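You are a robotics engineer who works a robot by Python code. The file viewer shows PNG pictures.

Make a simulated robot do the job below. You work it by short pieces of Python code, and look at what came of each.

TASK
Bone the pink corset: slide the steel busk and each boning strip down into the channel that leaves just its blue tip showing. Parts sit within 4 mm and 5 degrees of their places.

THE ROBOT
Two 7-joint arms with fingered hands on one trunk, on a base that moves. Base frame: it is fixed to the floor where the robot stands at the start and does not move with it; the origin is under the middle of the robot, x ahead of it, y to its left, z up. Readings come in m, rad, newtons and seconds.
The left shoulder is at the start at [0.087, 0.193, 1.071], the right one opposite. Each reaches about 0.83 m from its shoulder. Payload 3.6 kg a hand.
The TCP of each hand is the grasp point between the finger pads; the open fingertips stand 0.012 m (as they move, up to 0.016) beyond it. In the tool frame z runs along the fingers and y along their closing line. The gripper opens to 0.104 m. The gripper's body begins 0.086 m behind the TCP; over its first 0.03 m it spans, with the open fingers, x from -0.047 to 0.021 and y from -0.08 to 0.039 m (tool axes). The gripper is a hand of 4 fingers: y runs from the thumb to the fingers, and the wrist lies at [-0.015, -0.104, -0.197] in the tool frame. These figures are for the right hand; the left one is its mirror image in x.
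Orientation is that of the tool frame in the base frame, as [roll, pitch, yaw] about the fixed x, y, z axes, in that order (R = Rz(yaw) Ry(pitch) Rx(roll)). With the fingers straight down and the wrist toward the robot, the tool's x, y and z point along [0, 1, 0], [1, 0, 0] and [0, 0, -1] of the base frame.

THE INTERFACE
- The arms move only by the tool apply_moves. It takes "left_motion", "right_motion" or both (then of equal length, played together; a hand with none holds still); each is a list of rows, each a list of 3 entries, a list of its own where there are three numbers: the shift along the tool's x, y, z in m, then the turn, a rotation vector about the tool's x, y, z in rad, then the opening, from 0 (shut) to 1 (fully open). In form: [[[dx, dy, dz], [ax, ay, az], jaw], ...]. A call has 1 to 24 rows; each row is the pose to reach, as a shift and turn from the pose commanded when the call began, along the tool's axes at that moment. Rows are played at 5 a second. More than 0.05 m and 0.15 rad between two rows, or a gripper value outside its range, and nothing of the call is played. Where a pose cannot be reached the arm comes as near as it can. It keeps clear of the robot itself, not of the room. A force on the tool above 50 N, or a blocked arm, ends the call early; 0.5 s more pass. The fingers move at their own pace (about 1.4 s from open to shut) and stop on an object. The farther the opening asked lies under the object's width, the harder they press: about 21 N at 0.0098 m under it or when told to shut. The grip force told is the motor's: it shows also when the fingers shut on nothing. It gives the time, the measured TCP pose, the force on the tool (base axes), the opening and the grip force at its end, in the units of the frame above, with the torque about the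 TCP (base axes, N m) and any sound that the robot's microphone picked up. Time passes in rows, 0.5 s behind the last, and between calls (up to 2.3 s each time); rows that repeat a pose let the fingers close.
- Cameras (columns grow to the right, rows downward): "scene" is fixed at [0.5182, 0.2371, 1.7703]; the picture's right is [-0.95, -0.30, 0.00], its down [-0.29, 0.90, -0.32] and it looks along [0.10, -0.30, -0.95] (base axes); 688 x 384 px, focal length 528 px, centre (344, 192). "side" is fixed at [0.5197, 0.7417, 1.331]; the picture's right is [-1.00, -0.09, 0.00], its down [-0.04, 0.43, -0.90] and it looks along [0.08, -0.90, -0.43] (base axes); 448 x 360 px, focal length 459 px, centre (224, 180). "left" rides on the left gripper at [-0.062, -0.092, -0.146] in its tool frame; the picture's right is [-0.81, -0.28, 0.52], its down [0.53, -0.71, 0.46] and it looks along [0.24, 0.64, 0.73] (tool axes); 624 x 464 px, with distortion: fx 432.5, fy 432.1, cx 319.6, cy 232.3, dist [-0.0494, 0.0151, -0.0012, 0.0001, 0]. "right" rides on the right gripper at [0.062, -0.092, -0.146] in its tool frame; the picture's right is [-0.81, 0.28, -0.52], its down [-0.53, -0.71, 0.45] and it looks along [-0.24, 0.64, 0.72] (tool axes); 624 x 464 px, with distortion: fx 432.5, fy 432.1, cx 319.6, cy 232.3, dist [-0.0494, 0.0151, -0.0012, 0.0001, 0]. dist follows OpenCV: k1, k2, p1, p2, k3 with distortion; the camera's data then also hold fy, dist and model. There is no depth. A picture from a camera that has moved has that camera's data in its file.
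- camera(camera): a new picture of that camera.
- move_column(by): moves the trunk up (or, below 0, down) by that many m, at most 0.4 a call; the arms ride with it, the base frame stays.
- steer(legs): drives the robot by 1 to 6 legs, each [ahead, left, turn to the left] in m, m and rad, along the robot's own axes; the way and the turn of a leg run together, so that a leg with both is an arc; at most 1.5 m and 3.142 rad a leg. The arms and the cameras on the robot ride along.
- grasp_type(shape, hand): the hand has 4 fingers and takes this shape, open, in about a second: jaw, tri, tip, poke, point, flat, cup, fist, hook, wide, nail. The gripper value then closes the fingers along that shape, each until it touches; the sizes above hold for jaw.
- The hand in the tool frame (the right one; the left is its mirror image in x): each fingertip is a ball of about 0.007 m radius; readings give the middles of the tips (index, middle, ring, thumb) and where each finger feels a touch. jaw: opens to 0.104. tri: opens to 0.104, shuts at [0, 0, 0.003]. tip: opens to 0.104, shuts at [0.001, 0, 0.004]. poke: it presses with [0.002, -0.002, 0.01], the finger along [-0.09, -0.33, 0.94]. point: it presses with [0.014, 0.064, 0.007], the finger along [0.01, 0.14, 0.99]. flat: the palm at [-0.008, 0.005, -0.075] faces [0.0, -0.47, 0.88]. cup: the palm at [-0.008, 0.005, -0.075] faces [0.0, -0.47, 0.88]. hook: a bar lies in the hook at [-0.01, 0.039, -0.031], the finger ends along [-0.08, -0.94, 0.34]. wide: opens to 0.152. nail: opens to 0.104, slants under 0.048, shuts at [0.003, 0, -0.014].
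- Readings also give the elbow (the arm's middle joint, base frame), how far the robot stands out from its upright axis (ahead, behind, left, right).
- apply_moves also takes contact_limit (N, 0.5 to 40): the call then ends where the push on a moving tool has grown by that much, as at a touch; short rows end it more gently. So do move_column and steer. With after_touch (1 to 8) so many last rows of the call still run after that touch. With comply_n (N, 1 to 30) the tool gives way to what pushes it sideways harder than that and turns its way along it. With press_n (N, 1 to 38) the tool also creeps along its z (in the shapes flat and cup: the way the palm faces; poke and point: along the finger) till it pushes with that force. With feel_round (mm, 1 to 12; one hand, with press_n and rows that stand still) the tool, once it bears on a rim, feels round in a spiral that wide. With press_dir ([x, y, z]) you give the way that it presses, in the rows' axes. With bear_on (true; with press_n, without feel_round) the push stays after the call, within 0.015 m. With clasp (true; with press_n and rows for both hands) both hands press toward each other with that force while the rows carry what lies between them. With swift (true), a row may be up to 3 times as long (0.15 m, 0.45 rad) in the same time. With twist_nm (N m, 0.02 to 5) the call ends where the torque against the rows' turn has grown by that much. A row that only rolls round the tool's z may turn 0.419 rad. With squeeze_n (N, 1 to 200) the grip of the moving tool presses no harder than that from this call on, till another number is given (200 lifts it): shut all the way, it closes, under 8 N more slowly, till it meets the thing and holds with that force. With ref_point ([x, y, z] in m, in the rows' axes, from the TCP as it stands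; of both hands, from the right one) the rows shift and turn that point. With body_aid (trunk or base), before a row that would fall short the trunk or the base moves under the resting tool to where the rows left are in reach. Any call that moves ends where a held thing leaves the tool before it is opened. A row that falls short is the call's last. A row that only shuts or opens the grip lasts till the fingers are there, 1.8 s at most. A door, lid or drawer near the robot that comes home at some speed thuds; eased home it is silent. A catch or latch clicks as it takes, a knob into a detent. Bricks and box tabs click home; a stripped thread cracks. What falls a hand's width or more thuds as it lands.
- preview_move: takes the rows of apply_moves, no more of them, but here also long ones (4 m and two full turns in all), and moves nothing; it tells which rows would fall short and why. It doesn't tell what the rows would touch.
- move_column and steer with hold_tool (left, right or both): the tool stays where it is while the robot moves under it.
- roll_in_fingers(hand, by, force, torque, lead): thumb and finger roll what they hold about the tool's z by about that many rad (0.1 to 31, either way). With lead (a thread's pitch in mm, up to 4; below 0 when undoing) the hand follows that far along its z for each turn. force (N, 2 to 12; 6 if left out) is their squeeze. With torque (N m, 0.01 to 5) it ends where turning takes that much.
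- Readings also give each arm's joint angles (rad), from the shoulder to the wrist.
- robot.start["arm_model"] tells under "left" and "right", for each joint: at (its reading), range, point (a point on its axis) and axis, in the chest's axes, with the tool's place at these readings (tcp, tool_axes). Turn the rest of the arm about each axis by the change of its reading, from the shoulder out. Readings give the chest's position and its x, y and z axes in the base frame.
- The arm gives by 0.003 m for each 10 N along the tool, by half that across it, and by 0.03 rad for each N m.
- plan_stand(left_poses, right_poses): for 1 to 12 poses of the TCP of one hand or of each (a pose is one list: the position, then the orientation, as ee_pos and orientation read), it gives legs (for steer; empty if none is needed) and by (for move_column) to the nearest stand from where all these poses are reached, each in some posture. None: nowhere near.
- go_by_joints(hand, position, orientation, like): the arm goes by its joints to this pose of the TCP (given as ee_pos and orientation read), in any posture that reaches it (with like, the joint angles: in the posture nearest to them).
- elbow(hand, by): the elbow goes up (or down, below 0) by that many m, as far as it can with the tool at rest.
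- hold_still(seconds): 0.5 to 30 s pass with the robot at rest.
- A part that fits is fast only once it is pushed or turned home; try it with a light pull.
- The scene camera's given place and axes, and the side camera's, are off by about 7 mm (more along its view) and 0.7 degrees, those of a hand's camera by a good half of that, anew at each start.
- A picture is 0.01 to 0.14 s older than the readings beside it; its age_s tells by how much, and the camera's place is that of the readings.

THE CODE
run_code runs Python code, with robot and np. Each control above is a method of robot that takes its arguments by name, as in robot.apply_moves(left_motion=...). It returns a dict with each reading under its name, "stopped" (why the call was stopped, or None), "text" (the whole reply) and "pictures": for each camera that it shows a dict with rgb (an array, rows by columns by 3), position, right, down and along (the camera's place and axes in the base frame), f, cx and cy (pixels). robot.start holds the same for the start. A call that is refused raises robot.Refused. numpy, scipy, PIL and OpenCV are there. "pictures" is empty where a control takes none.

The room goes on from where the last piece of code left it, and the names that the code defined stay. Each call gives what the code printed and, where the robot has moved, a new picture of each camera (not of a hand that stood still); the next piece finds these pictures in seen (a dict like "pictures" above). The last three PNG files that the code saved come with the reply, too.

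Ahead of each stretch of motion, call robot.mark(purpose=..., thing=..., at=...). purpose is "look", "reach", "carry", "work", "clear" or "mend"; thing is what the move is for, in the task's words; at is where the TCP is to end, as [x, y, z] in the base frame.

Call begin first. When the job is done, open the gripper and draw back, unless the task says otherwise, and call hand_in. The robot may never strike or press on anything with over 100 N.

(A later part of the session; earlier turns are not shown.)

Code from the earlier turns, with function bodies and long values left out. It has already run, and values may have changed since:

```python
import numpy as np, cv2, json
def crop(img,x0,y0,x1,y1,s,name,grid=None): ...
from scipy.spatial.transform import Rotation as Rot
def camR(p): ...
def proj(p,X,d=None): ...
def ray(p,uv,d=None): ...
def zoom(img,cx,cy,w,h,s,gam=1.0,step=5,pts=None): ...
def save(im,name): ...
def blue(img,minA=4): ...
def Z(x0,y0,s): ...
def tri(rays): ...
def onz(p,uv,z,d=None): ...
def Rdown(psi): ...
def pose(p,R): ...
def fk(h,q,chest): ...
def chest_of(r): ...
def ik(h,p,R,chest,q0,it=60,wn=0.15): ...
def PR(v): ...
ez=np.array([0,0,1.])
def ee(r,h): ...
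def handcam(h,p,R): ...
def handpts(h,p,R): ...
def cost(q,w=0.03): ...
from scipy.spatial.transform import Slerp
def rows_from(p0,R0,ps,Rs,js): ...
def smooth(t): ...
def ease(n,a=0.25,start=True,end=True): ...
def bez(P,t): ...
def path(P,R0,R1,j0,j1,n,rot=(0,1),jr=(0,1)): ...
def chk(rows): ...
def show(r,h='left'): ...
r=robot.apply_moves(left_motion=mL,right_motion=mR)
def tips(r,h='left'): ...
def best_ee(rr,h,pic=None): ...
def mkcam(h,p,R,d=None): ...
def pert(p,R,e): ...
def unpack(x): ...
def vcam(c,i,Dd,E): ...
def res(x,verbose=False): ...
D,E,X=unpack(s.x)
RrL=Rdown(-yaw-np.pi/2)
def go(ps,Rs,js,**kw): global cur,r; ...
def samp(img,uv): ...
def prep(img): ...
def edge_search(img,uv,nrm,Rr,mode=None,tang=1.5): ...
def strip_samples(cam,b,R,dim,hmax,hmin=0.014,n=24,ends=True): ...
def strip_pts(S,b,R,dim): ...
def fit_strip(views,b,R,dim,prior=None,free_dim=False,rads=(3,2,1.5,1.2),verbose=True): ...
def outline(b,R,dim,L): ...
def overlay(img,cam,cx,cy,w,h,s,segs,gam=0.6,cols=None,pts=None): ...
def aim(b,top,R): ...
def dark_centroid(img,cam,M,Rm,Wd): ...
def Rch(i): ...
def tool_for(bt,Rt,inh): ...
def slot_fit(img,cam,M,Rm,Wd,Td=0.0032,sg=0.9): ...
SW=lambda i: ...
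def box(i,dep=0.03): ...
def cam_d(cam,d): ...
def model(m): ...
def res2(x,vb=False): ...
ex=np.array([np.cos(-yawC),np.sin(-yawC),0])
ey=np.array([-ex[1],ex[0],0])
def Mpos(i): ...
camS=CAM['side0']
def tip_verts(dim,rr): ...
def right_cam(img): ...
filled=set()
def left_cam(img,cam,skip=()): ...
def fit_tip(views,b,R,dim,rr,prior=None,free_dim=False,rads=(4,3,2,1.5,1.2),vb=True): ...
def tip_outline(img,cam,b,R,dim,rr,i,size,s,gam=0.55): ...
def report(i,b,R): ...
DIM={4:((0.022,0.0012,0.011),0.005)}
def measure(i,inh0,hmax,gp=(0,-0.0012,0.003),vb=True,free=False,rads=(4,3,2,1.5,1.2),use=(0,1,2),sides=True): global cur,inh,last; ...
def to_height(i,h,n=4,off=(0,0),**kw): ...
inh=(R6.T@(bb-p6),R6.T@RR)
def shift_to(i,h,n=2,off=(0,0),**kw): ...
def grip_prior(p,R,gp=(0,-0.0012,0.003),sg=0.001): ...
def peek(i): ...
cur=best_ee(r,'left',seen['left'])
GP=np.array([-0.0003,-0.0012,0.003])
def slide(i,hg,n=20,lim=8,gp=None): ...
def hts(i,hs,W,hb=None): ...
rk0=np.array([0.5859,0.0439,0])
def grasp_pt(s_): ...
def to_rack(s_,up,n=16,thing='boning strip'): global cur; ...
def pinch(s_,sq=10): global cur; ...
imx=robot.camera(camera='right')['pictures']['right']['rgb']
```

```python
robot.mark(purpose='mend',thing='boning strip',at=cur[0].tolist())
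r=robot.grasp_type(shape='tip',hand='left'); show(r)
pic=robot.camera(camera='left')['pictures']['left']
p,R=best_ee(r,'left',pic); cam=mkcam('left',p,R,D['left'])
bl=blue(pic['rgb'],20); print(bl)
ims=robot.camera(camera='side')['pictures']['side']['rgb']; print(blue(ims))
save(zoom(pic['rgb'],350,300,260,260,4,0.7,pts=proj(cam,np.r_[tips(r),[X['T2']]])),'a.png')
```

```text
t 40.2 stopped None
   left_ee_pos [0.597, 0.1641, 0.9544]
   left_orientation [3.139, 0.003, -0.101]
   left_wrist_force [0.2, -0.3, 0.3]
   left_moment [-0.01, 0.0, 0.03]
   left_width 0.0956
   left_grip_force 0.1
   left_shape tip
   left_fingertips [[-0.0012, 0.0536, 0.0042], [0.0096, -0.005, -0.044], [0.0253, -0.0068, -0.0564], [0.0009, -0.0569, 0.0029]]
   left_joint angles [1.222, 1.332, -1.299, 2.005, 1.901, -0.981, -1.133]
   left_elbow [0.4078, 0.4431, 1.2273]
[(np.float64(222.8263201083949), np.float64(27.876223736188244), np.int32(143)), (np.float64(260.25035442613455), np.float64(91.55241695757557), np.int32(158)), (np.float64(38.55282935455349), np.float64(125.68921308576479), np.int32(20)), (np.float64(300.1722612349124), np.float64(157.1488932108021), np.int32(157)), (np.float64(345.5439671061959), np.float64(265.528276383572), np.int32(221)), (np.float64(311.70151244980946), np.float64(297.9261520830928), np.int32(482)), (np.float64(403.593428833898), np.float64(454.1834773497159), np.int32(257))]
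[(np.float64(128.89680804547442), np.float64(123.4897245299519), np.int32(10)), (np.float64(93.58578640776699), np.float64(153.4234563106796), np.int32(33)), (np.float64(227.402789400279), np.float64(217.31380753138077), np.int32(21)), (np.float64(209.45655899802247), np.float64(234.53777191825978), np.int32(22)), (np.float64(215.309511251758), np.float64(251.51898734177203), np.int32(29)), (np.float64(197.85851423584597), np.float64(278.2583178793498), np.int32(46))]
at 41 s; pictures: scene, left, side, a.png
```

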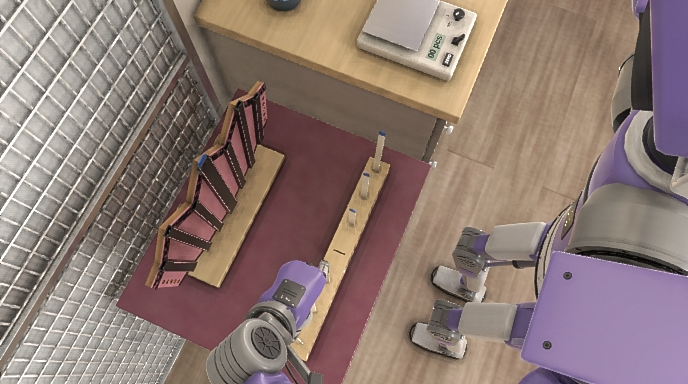

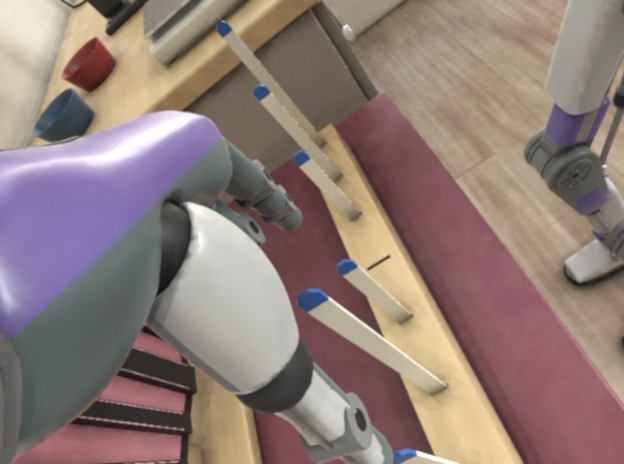

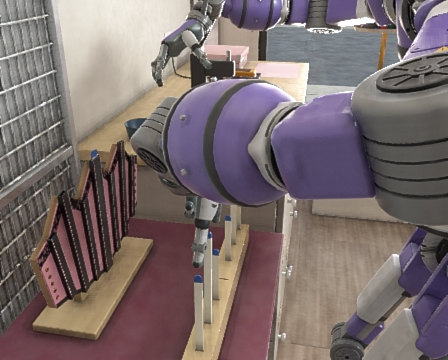

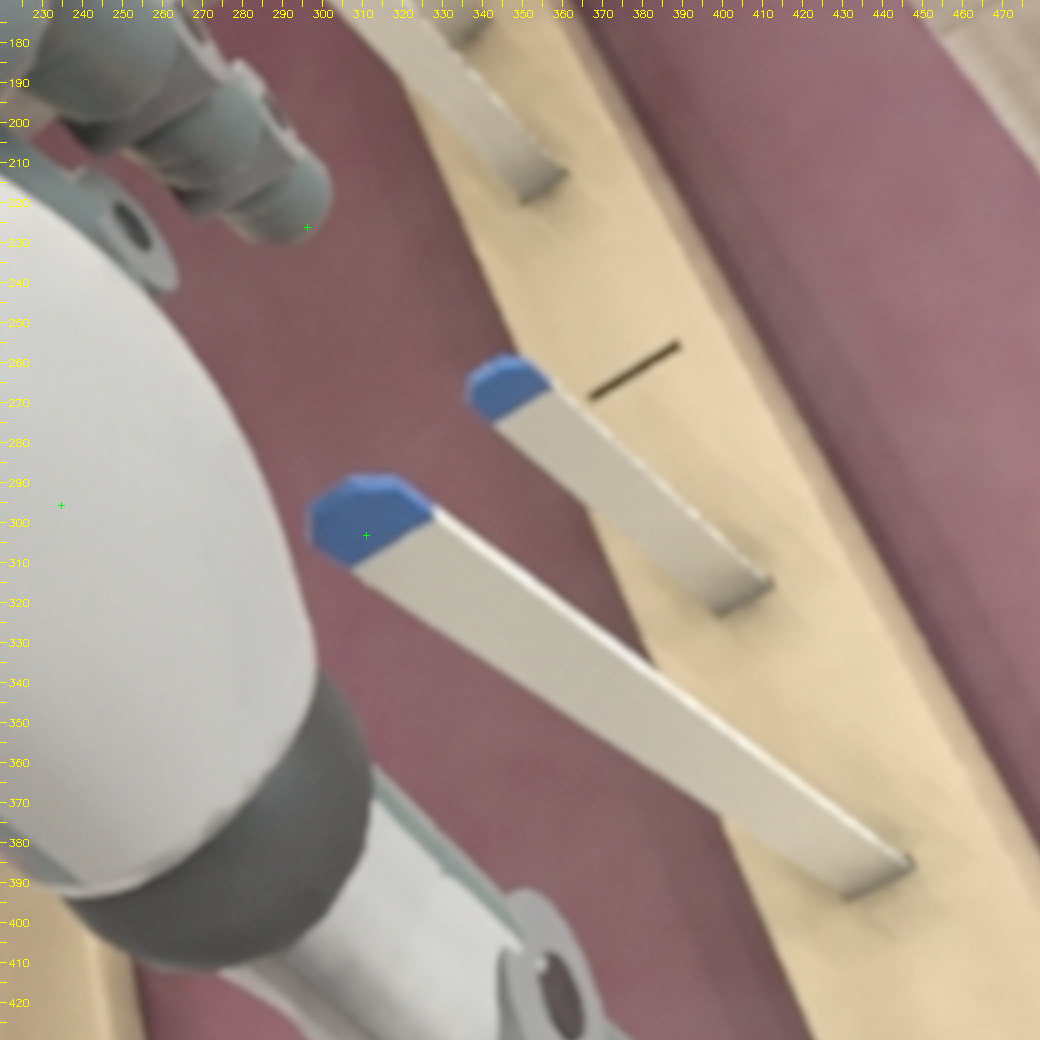

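```python
q=onz(cam,(311.7,297.9),X['T2'][2]); print('tip in tool',R.T@(q-p)*1000)
cur=(p,R); g=p+R@np.array([(R.T@(q-p))[0]+0.0005,0.001,0])
go([g,g],[R,R],[0.3,0.0],squeeze_n=12); show(r)
pic=robot.camera(camera='left')['pictures']['left']; save(zoom(pic['rgb'],370,335,200,140,6,0.7),'a.png')
```

```text
tip in tool [ 0.0505  5.9126 -1.5434]
aim [0.5975 0.1623 0.955 ] got [0.5975 0.1613 0.9549] d(mm) [-0.1 -1.  -0. ] dR(deg) [-0.01  0.04 -0.06]
t 47.1 stopped None
   left_ee_pos [0.5985, 0.1613, 0.9547]
   left_orientation [3.139, 0.003, -0.101]
   left_wrist_force [0.1, -0.2, -0.5]
   left_moment [0.01, 0.03, 0.01]
   left_width 0.0
   left_grip_force 12.5
   left_shape tip
   left_fingertips [[-0.002, 0.0036, 0.0039], [0.0092, -0.0045, -0.0482], [0.0253, -0.0068, -0.0564], [-0.0008, -0.01, 0.0029]]
   left_touch [[-0.0024, -0.0019, 0.0045], None, None, [0.0003, -0.0039, 0.0036]]
   left_joint angles [1.222, 1.33, -1.299, 2.007, 1.899, -0.981, -1.129]
   left_elbow [0.407, 0.4427, 1.2271]
at 47 s; pictures: scene, left, side, a.png
```

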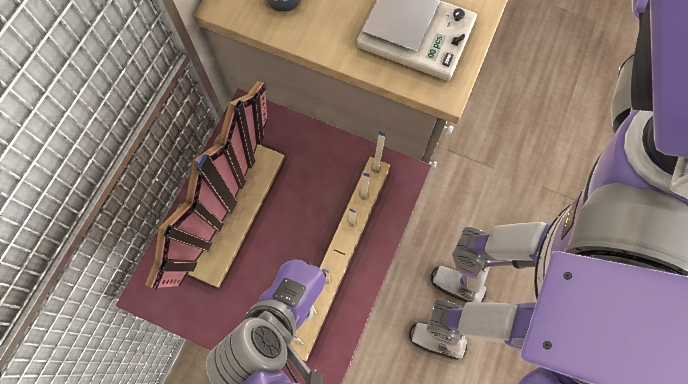

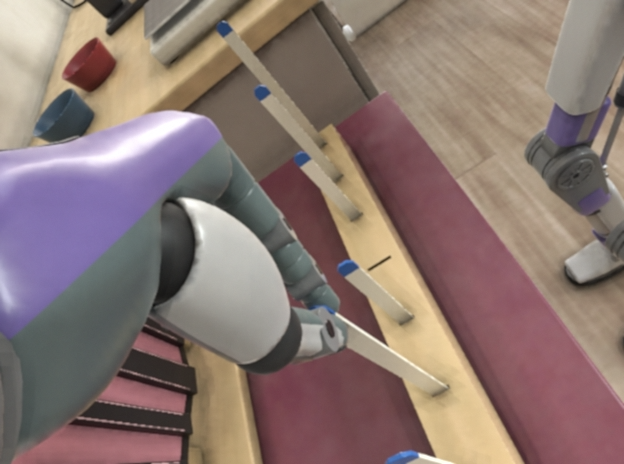

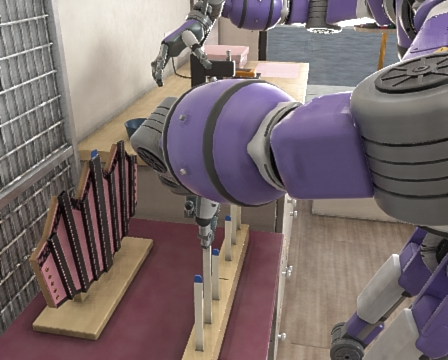

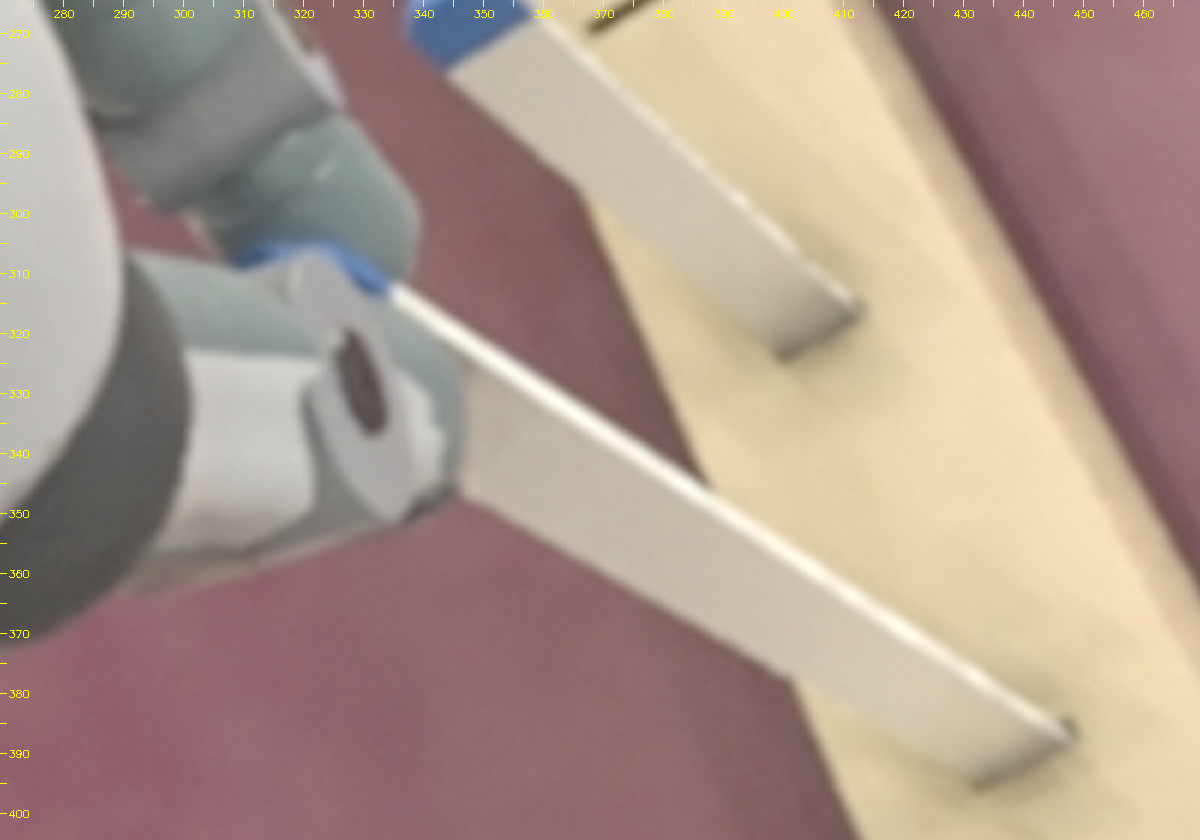

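```python
DIM[0]=((0.012,0.002,0.011),0.005)
SL={1:.175,2:.21,3:.14,5:.14,6:.175,7:.21}; CH={1:3,2:2,3:1,5:7,6:5,7:6}
def lift(s_):
    i=CH[s_]; robot.mark(purpose='carry',thing='boning strip',at=(Mpos(i)-Rch(i)[:,2]*(SL[s_]+.003)).tolist())
    p0=cur[0]; ps,Rs,js=path([p0,p0+[0,0,0.06]],cur[1],cur[1],0,0,6); go(ps,Rs,js); show(r)
def in_hand(s_,free=False):
    global inh,cur,GP
    pics={c:robot.camera(camera=c)['pictures'][c] for c in ('left','right','side')}
    p,R=best_ee(r,'left',pics['left']); cam=mkcam('left',p,R,D['left']); dim,rr=DIM[0]
    ft=np.array(r['left_fingertips']); GP=0.5*(ft[0]+ft[3])*0.5+0.5*np.array([-0.001,-0.0025,0.0034])
    Lz=SL[s_]-0.008; b0=p+R@[0,-0.008,Lz]; u=proj(cam,b0)[0]
    known=proj(cam,[X['T%d'%k] for k in inrack if k!=s_]) if len(inrack)>1 else np.zeros((0,2))
    cand=[b for b in blue(pics['left']['rgb'],10) if b[0]>350 and (len(known)==0 or np.linalg.norm(known-b[:2],axis=1).min()>9)]
    bl=min(cand,key=lambda b:np.hypot(b[0]-u[0],b[1]-u[1])); c,v=ray(cam,bl[:2]); t=((p+R@[0,0,Lz-0.006]-c)@R[:,2])/(v@R[:,2]); b0=c+t*v+R[:,2]*0.006
    print('  blob',np.round(bl,1),'expected',np.round(u,1))
    gp=grip_prior(p,R,GP); pr=lambda b,RR:np.r_[gp(b,RR),np.tile(((b-p)@RR[:,2]-Lz)/0.003,10)]
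    vs=[(cam,pics['left']['rgb'],dict(hmax=Lz-0.04))]
    bb,RR,dd=fit_tip(vs,b0,aim(b0,p+R@GP,R),dim,rr,pr,free_dim=free)
    inh=(R.T@(bb-p),R.T@RR); cur=(p,R)
    print('  in hand',np.round(inh[0]*1000,1),np.round(np.degrees(Rot.from_matrix(inh[1]).as_rotvec()),2),dd,'GP',GP)
    o=[]
    for cm,im,sz,s2 in ((cam,pics['left']['rgb'],75,6),(right_cam(pics['right']['rgb']),pics['right']['rgb'],45,10),(camS,pics['side']['rgb'],30,15)): o.append(tip_outline(im,cm,bb,RR,dd,rr,0,sz,s2))
    save(np.hstack(o),'m.png')
inrack={1,2,3,5,6,7}
lift(2); in_hand(2,free=True); inrack.discard(2)
```

```text
aim [0.5975 0.1623 1.015 ] got [0.5974 0.1603 1.0146] d(mm) [-0.1 -1.9 -0.4] dR(deg) [-0.01  0.03 -0.09]
t 48.7 stopped None
   left_ee_pos [0.5978, 0.1604, 1.0143]
   left_orientation [3.139, 0.003, -0.101]
   left_wrist_force [0.1, 0.2, -0.2]
   left_moment [0.01, -0.02, -0.02]
   left_width 0.0
   left_grip_force 11.6
   left_shape tip
   left_fingertips [[-0.0018, 0.0024, 0.0039], [0.0085, -0.003, -0.0578], [0.0248, -0.0048, -0.0654], [0.0006, -0.0094, 0.0022]]
   left_touch [[-0.0014, -0.0025, 0.0032], None, None, [0.0004, -0.004, 0.0028]]
   left_joint angles [1.307, 1.37, -1.21, 2.072, 1.957, -1.101, -1.038]
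   left_elbow [0.4009, 0.4467, 1.241]
  blob [454.5 462.6  14. ] expected [459.3 406.3]
   fit rms px [0.12, 0.09] weights [5.5, 1.2]
  in hand [ 21.3 -43.1 196.2] [ 10.34   8.53 -21.31] [0.0119 0.0022 0.0112] GP [-0.0008 -0.003   0.0032]
   right cam shift px [-0.27  0.01] cc 0.997
at 49 s; pictures: scene, left, side, m.png
```

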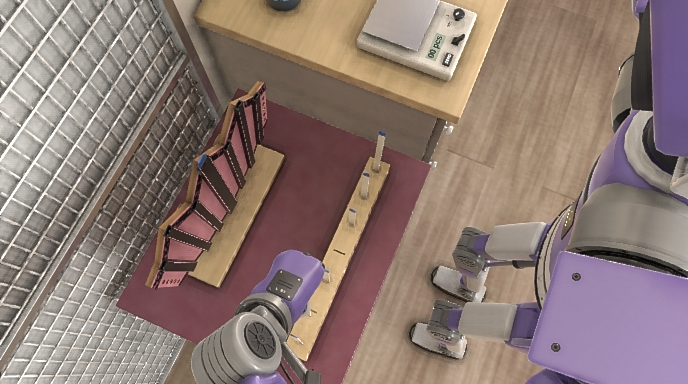

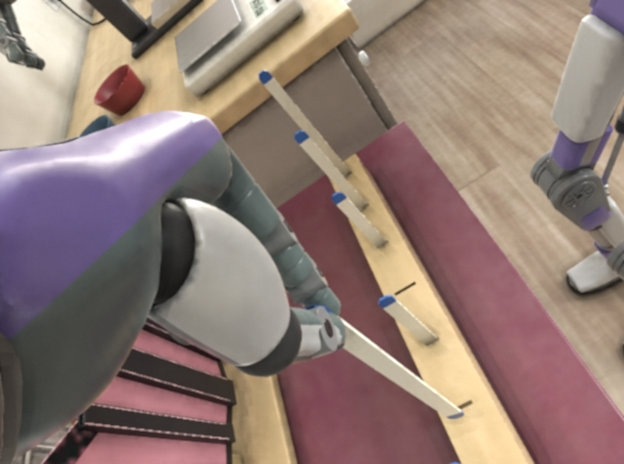

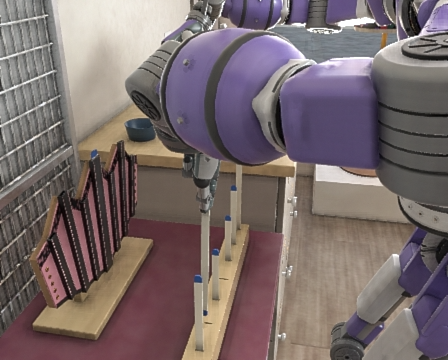

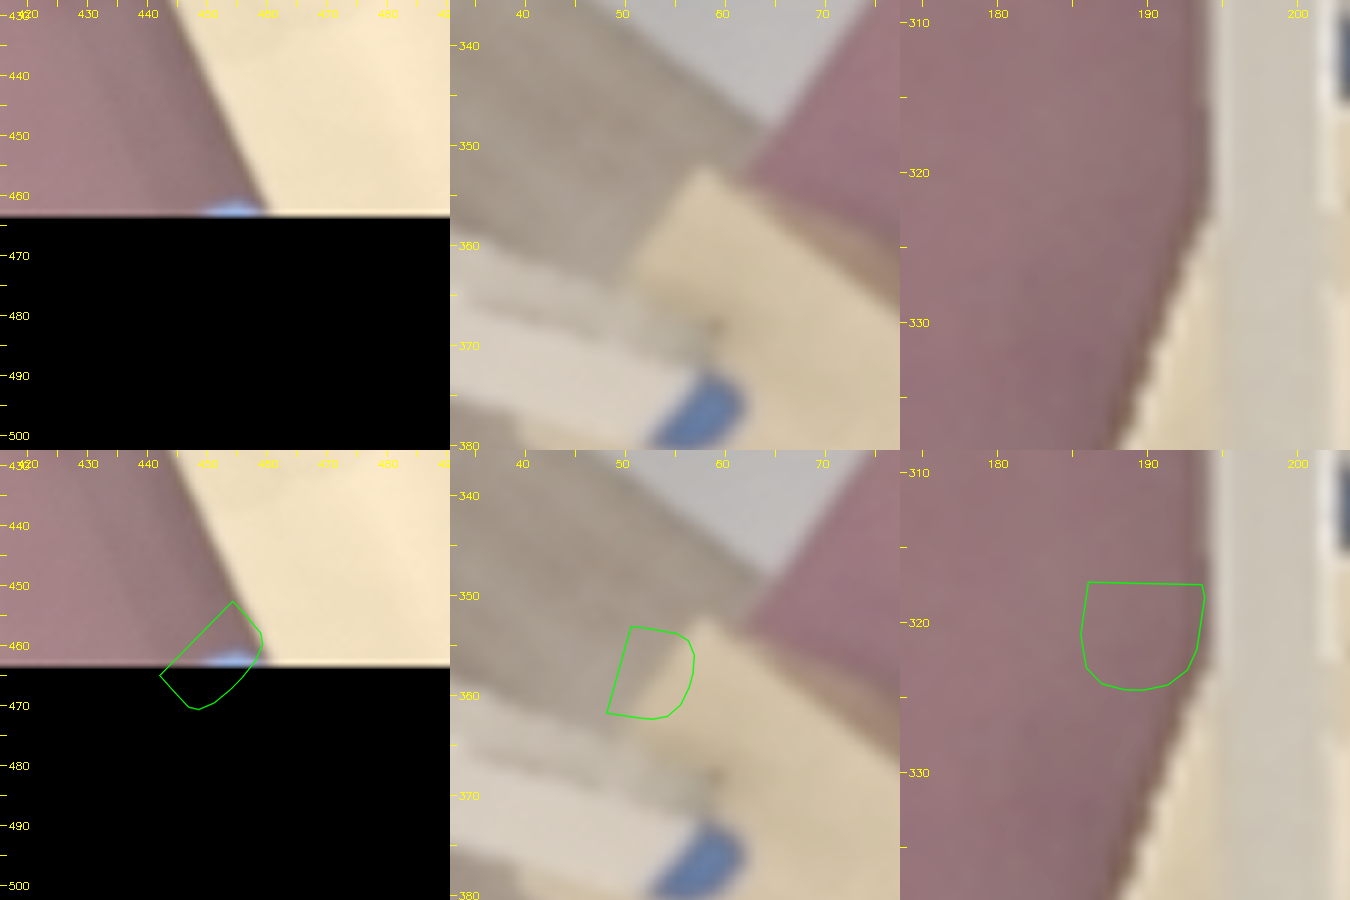

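```python
def blue2(img,minA=6):
    f=cv2.GaussianBlur(img.astype(np.float32),(0,0),0.6); b=f[...,2]-f[...,0]
    n,l,st,ce=cv2.connectedComponentsWithStats((b>14).astype(np.uint8)); out=[]
    for i in range(1,n):
        if minA<=st[i,4]<1500:
            ys,xs=np.nonzero(l==i); ww=b[ys,xs]
            if np.max(f[ys,xs,2]-f[ys,xs,1])>14: out.append((np.sum(xs*ww)/ww.sum(),np.sum(ys*ww)/ww.sum(),st[i,4]))
    return out
def find_end(img,cam,p,R,Lz,b0,known):
    u=proj(cam,b0-R[:,2]*0.005)[0]; kn=proj(cam,known) if len(known) else np.zeros((0,2))
    cand=[b for b in blue2(img) if b[0]>350 and b[1]<460 and (len(kn)==0 or np.linalg.norm(kn-b[:2],axis=1).min()>6)]
    bl=min(cand,key=lambda b:np.hypot(b[0]-u[0],b[1]-u[1])); c,v=ray(cam,bl[:2]); t=((p+R@[0,0,Lz-0.0055]-c)@R[:,2])/(v@R[:,2])
    print('  blob',np.round(bl,1),'expected',np.round(u,1)); assert np.hypot(bl[0]-u[0],bl[1]-u[1])<35
    return c+t*v+R[:,2]*0.0055
def in_hand(s_,free=False,useR=True):
    global inh,cur,GP
    pics={c:robot.camera(camera=c)['pictures'][c] for c in ('left','right','side')}
    p,R=best_ee(r,'left',pics['left']); cam=mkcam('left',p,R,D['left']); dim,rr=DIM[0]
    ft=np.array(r['left_fingertips']); GP=0.5*(ft[0]+ft[3])*0.5+0.5*np.array([-0.001,-0.003,0.0032])
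    Lz=SL[s_]-0.008
    b0=find_end(pics['left']['rgb'],cam,p,R,Lz,p+R@[0,-0.012,Lz],[X['T%d'%k] for k in inrack if k!=s_])
    gp=grip_prior(p,R,GP); pr=lambda b,RR:np.r_[gp(b,RR),np.tile(((b-p)@RR[:,2]-Lz)/0.004,10)]
    cR_=right_cam(pics['right']['rgb'])
    vs=[(cam,pics['left']['rgb'],dict(hmax=Lz-0.04))]
    bb,RR,dd=fit_tip(vs,b0,aim(b0,p+R@GP,R),dim,rr,pr)
    u=proj(cR_,bb)[0]
    if useR and 8<u[0]<300 and u[1]<452: bb,RR,dd=fit_tip(vs+[(cR_,pics['right']['rgb'],{})],bb,RR,dim,rr,pr,free_dim=free,rads=(3,2,1.5,1.2))
    inh=(R.T@(bb-p),R.T@RR); cur=(p,R)
    print('  in hand',np.round(inh[0]*1000,1),np.round(np.degrees(Rot.from_matrix(inh[1]).as_rotvec()),2),dd,'GP',GP)
    o=[]
    for cm,im,sz,s2 in ((cam,pics['left']['rgb'],45,10),(cR_,pics['right']['rgb'],45,10),(camS,pics['side']['rgb'],30,15)): o.append(tip_outline(im,cm,bb,RR,dd,rr,0,sz,s2))
    save(np.hstack(o),'m.png')
in_hand(2,free=True)
```

```text
blob [593.7 215.  111. ] expected [460.  410.4]
Traceback (most recent call last):
  File "code44", line 34, in <module>
    in_hand(2,free=True)
    ~~~~~~~^^^^^^^^^^^^^
  File "code44", line 22, in in_hand
    b0=find_end(pics['left']['rgb'],cam,p,R,Lz,p+R@[0,-0.012,Lz],[X['T%d'%k] for k in inrack if k!=s_])
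  File "code44", line 14, in find_end
    print('  blob',np.round(bl,1),'expected',np.round(u,1)); assert np.hypot(bl[0]-u[0],bl[1]-u[1])<35
                                                                    ^^^^^^^^^^^^^^^^^^^^^^^^^^^^^^^^^^
AssertionError
at 49 s; pictures: none, as the robot has not moved
```

```python
im=seen['left']['rgb']; print(im[411:420,450:462,2].astype(int)-im[411:420,450:462,0]); print(im[411:420,450:462,2].astype(int)-im[411:420,450:462,1]); print(blue2(im))
save(zoom(im,440,400,90,70,12,1),'a.png')
```

```text
[[-44 -46 -47 -48 -47 -46 -44 -39 -32 -24 -16 -13]
 [-44 -45 -46 -46 -44 -42 -38 -34 -27 -18  -7   2]
 [-42 -42 -41 -40 -36 -32 -25 -20 -14  -7   3  10]
 [-34 -31 -30 -25 -20 -15 -10  -4   0   4   7   6]
 [-19 -15 -12  -8  -3   1   4   5   5   4   0  -6]
 [ -6   0   2   5   5   6   5   3  -3  -9 -17 -28]
 [ -5  -1   1   0  -2  -5  -9 -14 -23 -32 -41 -51]
 [-24 -21 -19 -21 -23 -26 -32 -40 -48 -55 -61 -67]
 [-49 -47 -46 -46 -49 -52 -56 -60 -66 -70 -73 -76]]
[[-29 -30 -30 -30 -30 -30 -29 -26 -21 -16  -8  -3]
 [-28 -28 -29 -29 -28 -27 -25 -22 -16 -10  -1   7]
 [-27 -27 -26 -25 -22 -20 -15 -11  -6  -1   6  12]
 [-21 -19 -18 -14 -10  -7  -3   1   5   7   9   9]
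 [-10  -7  -5  -1   3   6   7   8   9   8   5   2]
 [  0   4   6   9   9  10   8   6   3  -1  -7 -14]
 [  1   4   6   5   4   2  -1  -5 -11 -18 -24 -30]
 [-11 -10  -8  -9 -11 -14 -18 -23 -28 -34 -39 -42]
 [-30 -28 -28 -28 -29 -32 -35 -38 -41 -44 -48 -50]]
[(np.float64(610.4989863651996), np.float64(11.805067479751543), np.int32(734)), (np.float64(264.5906274070963), np.float64(76.45806426770712), np.int32(105)), (np.float64(98.03930972498065), np.float64(125.43205711093462), np.int32(241)), (np.float64(140.9309765045839), np.float64(119.86226187172954), np.int32(15)), (np.float64(607.795610207622), np.float64(131.383388396773), np.int32(42)), (np.float64(300.21029454898263), np.float64(136.0310589399034), np.int32(129)), (np.float64(566.6611915730921), np.float64(152.61002849749255), np.int32(718)), (np.float64(337.55019562994966), np.float64(196.96629504224848), np.int32(121)), (np.float64(593.6605470752339), np.float64(215.2539342474561), np.int32(137)), (np.float64(385.4680112164155), np.float64(300.2650771226348), np.int32(154)), (np.float64(321.0125575377898), np.float64(307.3410980212693), np.int32(156)), (np.float64(454.36526551056244), np.float64(462.5243412100276), np.int32(19))]
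at 49 s; pictures: a.png
```

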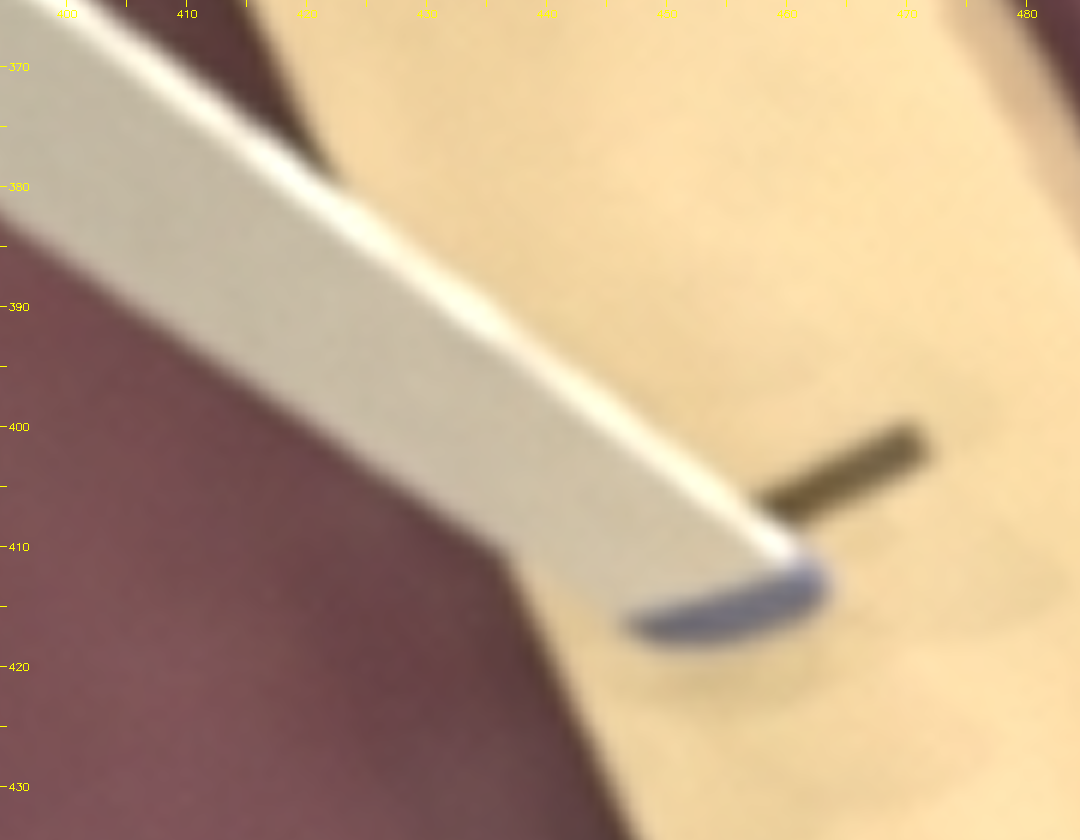

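```python
def find_end(img,cam,p,R,Lz,b0,known,rad=24):
    u=proj(cam,b0-R[:,2]*0.005)[0]; f=img.astype(np.float32)
    sc_=cv2.GaussianBlur(f[...,2]-f[...,0],(0,0),1.5); yy,xx=np.mgrid[:img.shape[0],:img.shape[1]]
    m=np.hypot(xx-u[0],yy-u[1])<rad
    for k in (proj(cam,known) if len(known) else []): m&=np.hypot(xx-k[0],yy-k[1])>13
    s2=np.where(m,sc_,-999); y,x=np.unravel_index(s2.argmax(),s2.shape)
    w=np.clip(s2-(s2.max()-0.5*(s2.max()-np.median(sc_[m]))),0,None)*(np.hypot(xx-x,yy-y)<14); bl=np.array([(xx*w).sum(),(yy*w).sum()])/w.sum()
    c,v=ray(cam,bl); t=((p+R@[0,0,Lz-0.0055]-c)@R[:,2])/(v@R[:,2])
    print('  blob',np.round(bl,1),'score',round(float(s2.max())),'expected',np.round(u,1))
    return c+t*v+R[:,2]*0.0055
in_hand(2,free=True)
```

```text
blob [456.1 414.3] score -6 expected [460.  410.4]
   right cam shift px [-0.28  0.02] cc 0.997
   fit rms px [0.13, 0.08] weights [16.1, 22.9]
   fit rms px [0.3, 0.28, 0.13] weights [24.8, 18.1, 22.9]
  in hand [  4.  -14.7 200.1] [3.28 0.98 6.75] [0.0126 0.0005 0.0096] GP [-0.0008 -0.0033  0.0031]
at 49 s; pictures: m.png
```

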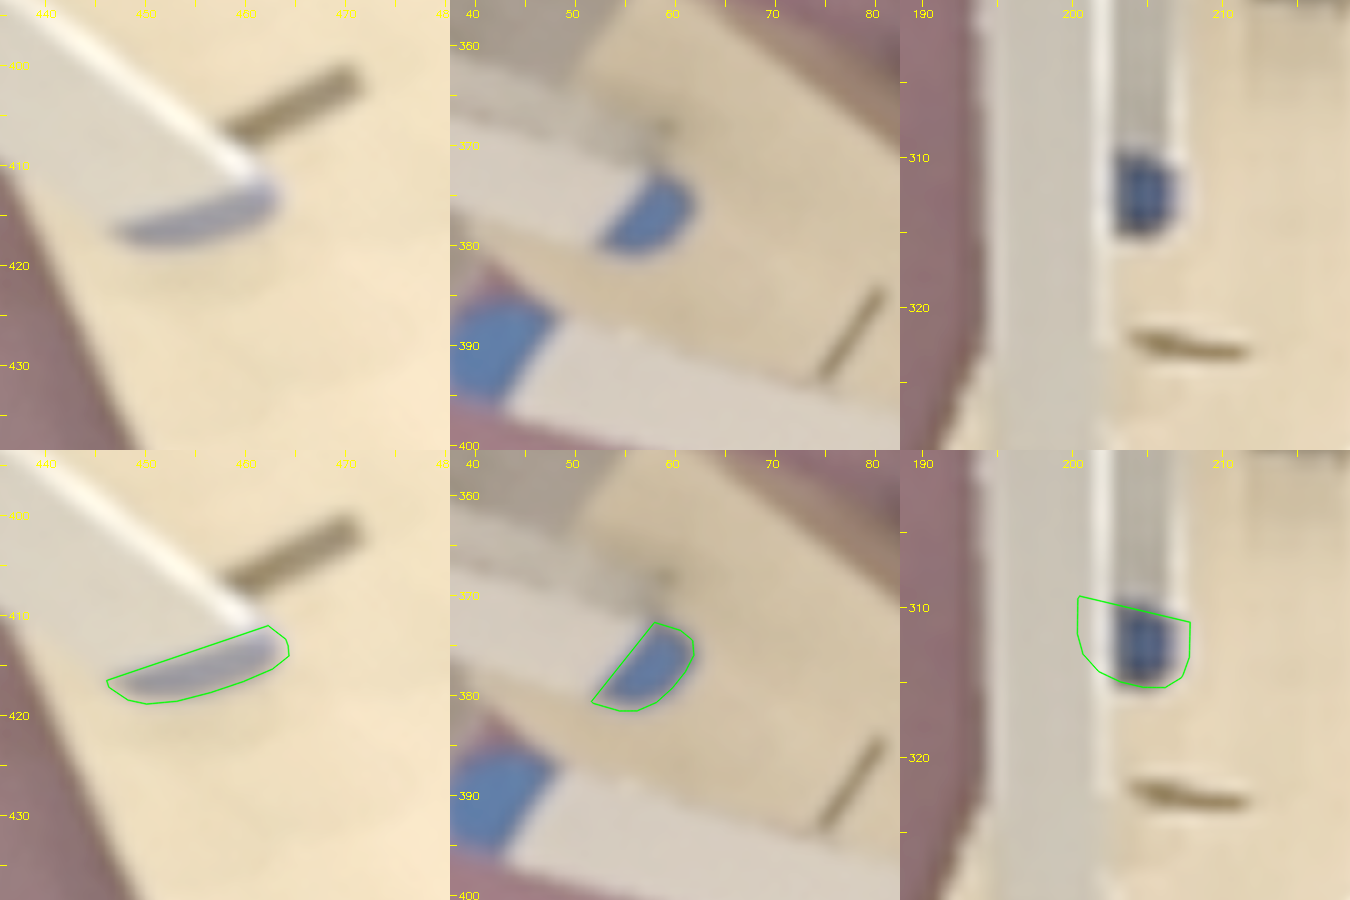

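```python
inrack.discard(2); DIM[0]=((0.0123,0.001,0.010),0.005)
def carry(s_,h=0.012,n=17):
    i=CH[s_]; ph,Rh=tool_for(Mpos(i)-Rch(i)[:,2]*h,Rch(i),inh); p0=cur[0]
    robot.mark(purpose='carry',thing='boning strip',at=ph.tolist())
    ps,Rs,js=path([p0,p0+ex*0.04+[0,0,0.09],np.r_[ph[:2]-ex[:2]*0.10,ph[2]+0.015],ph],cur[1],Rh,0,0,n,rot=(0.05,0.92))
    e=np.array([p+R@inh[0] for p,R in zip(ps,Rs)]); print('end path (ahead of slot, side, height mm)',np.round(np.c_[(e-Mpos(i))@ex,(e-Mpos(i))@ey,(e-Mpos(i))[:,2]]*1000)[-7:].tolist())
    rows=rows_from(*cur,ps,Rs,js); print(chk(rows)); t=robot.preview_move(left_motion=rows)['text']; print(t.split('\n')[0]); assert 'every row is in reach' in t
    go(ps,Rs,js); show(r)
def meas(s_,**kw):
    i=CH[s_]; pic=robot.camera(camera='left')['pictures']['left']; p,R=best_ee(r,'left',pic); cam=mkcam('left',p,R,D['left'])
    b0=find_end(pic['rgb'],cam,p,R,inh[0][2],p+R@inh[0],[Mpos(k)-Rch(k)[:,2]*.009 for k in filled],rad=20)
    measure(i,(R.T@(b0-p),R.T@aim(b0,p+R@GP,R@inh[1])),SL[s_]-0.05,gp=GP,**kw)
carry(2); meas(2)
```

```text
end path (ahead of slot, side, height mm) [[-93.0, 6.0, -9.0], [-70.0, 5.0, 2.0], [-46.0, 3.0, 10.0], [-25.0, 1.0, 13.0], [-11.0, 1.0, 13.0], [-3.0, 1.0, 12.0], [0.0, 1.0, 12.0]]
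(np.float64(0.0278), np.float64(0.153))
every row is in reach
Traceback (most recent call last):
  File "code47", line 14, in <module>
    carry(2); meas(2)
    ~~~~~^^^
  File "code47", line 9, in carry
    go(ps,Rs,js); show(r)
    ~~^^^^^^^^^^
  File "code21", line 8, in go
    r=robot.apply_moves(left_motion=rows,**kw)
Refused: row 5 steps farther than a row can; nothing moved
at 49 s; pictures: scene, side
```

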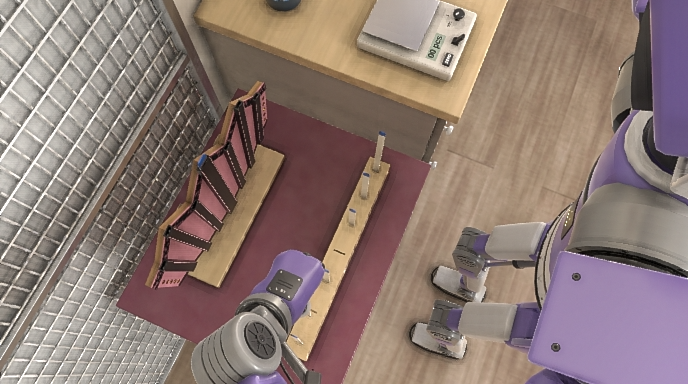

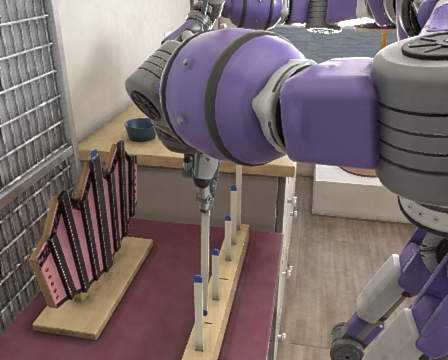

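```python
carry(2,n=20); meas(2)
```

```text
end path (ahead of slot, side, height mm) [[-72.0, 5.0, 1.0], [-52.0, 3.0, 8.0], [-33.0, 2.0, 12.0], [-18.0, 1.0, 13.0], [-8.0, 1.0, 13.0], [-2.0, 1.0, 12.0], [0.0, 1.0, 12.0]]
(np.float64(0.0236), np.float64(0.13))
every row is in reach
aim [0.8325 0.1616 1.2148] got [0.8332 0.1614 1.2155] d(mm) [ 0.8 -0.2  0.7] dR(deg) [0.23 0.05 0.07]
t 52.9 stopped None
   left_ee_pos [0.8335, 0.1621, 1.2147]
   left_orientation [3.101, 0.136, 1.593]
   left_wrist_force [0.8, 0.4, 0.7]
   left_moment [-0.02, -0.02, 0.0]
   left_width 0.0
   left_grip_force 12.3
   left_shape tip
   left_fingertips [[-0.0018, 0.0024, 0.0039], [0.0085, -0.003, -0.0578], [0.0248, -0.0048, -0.0654], [0.0012, -0.009, 0.0025]]
   left_touch [[-0.0012, -0.0018, 0.0034], None, None, [0.0003, -0.0038, 0.0028]]
   left_joint angles [1.824, 0.942, -1.148, 1.649, 1.185, -1.414, 0.826]
   left_elbow [0.5179, 0.3723, 1.2876]
  blob [456.8 418.8] score 57 expected [456.2 415.9]
   left cam: slots [[-0.0, 1.1]] stitch n 59 med 0.19
   right cam shift px [-0.38  0.03] cc 0.996
   fit rms px [0.32, 0.33, 0.25, 0.13] weights [23.7, 14.6, 15.0, 23.4]
  END vs slot 2: width 2.34 thick -0.22 height 11.63 mm; angles [0.33 0.69 1.84]
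  END vs slot 2: width 2.21 thick -0.34 height 12.07 mm; angles [0.36 0.64 1.55]
  END vs slot 2: width 2.37 thick -0.17 height 11.47 mm; angles [0.3  0.71 2.57]
  in hand [  5.7 -15.4 201.1] [3.54 1.4  8.7 ] [0.0123 0.001  0.01  ]
at 53 s; pictures: scene, left, side, m.png
```

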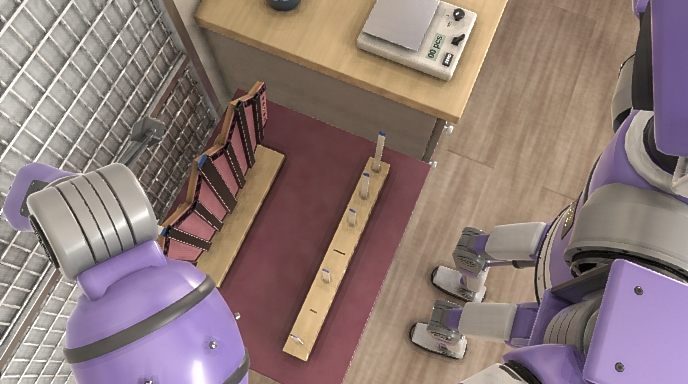

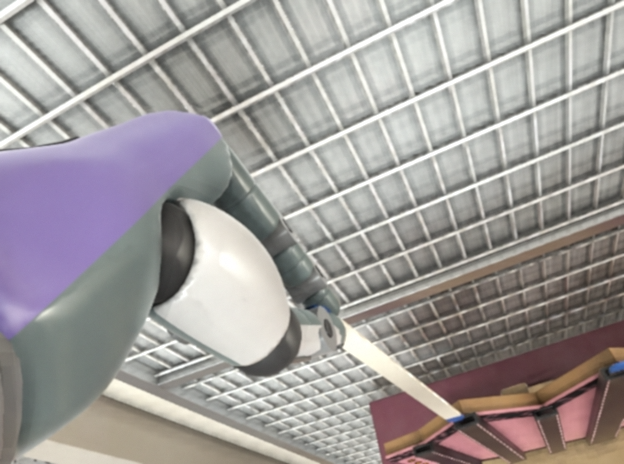

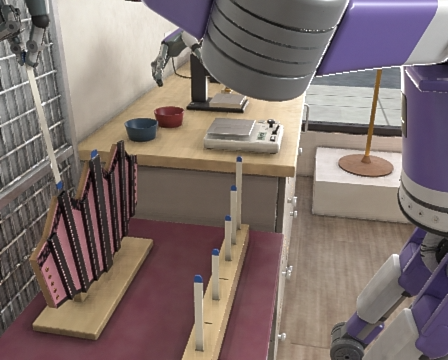

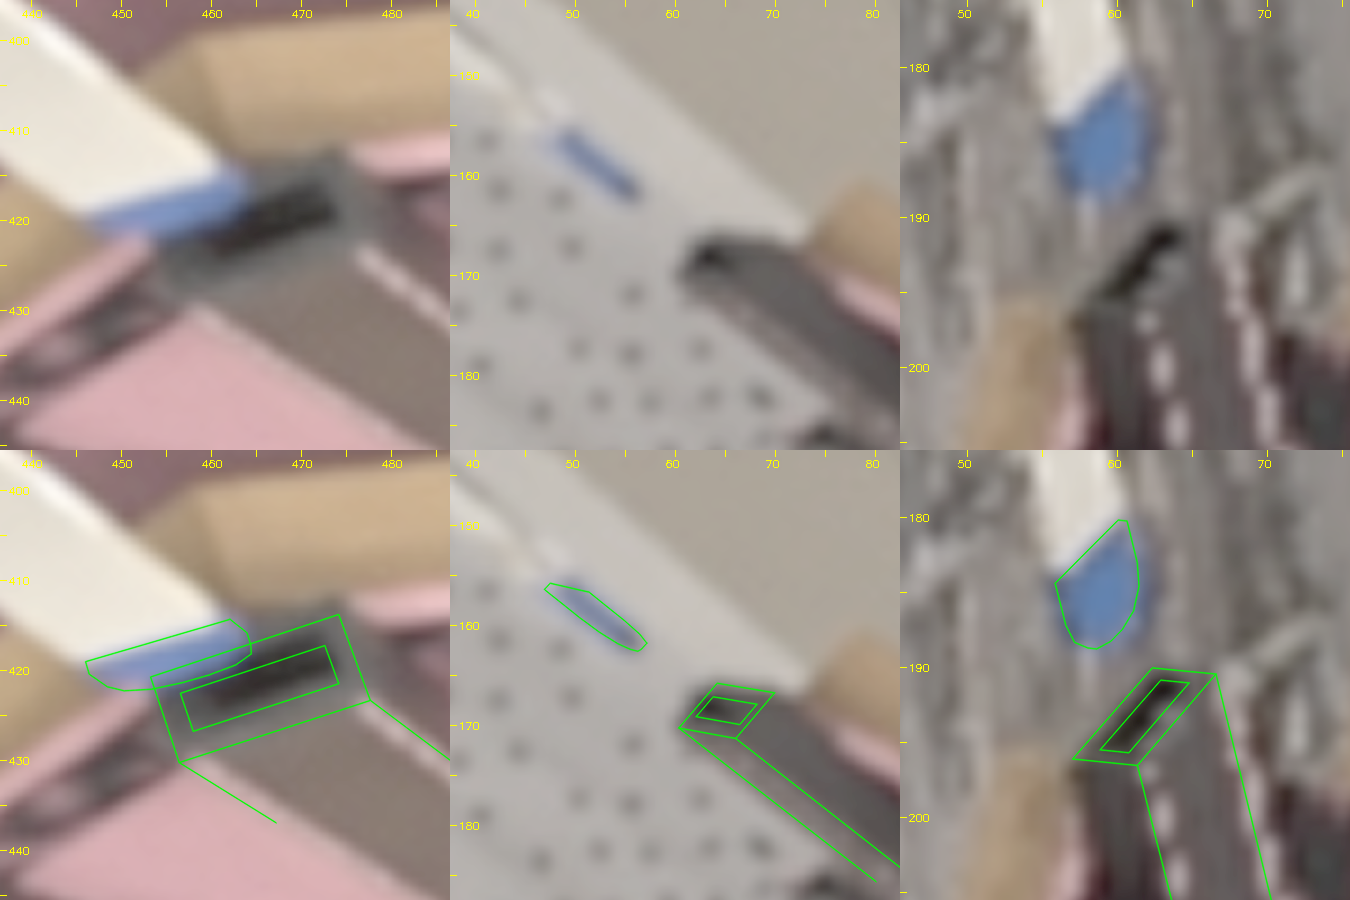

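```python
def approach(s_,h=0.0025,off=(0,0.0003),n=3):
    i=CH[s_]; Rs_=cur[1]@inh[1]; tw=Rot.from_matrix(Rch(i).T@Rs_).as_rotvec()[2]
    Rt=Rot.from_rotvec(-Rs_[:,2]*tw).as_matrix()@cur[1]; pt=Mpos(i)+Rch(i)@[off[0],off[1],-h]-Rt@inh[0]
    ps,Rs,js=path([cur[0],pt],cur[1],Rt,0,0,n); go(ps,Rs,js); print('  force',r['left_wrist_force'])
approach(2); measure(2,inh,SL[2]-0.05,gp=GP,rads=(3,2,1.5,1.2))
```

```text
aim [0.8335 0.1582 1.2067] got [0.8345 0.1584 1.2071] d(mm) [1.  0.3 0.5] dR(deg) [-0.06 -0.3  -0.01]
  force [0.1, 0.0, -0.9]
   left cam: slots [[-0.0, 1.0]] stitch n 59 med 0.22
   right cam shift px [-0.21  0.03] cc 0.997
   fit rms px [0.37, 0.25, 0.32, 0.18] weights [23.3, 13.5, 12.2, 24.0]
  END vs slot 2: width -0.35 thick 2.52 height 2.70 mm; angles [-0.21  0.41 -0.99]
  END vs slot 2: width -0.63 thick 2.28 height 3.63 mm; angles [-0.15  0.31 -1.42]
  END vs slot 2: width -0.32 thick 2.67 height 2.25 mm; angles [-0.27  0.41 -0.74]
  in hand [  5.  -14.7 201.3] [3.29 1.15 7.64] [0.0123 0.001  0.01  ]
at 54 s; pictures: scene, left, side, m.png
```

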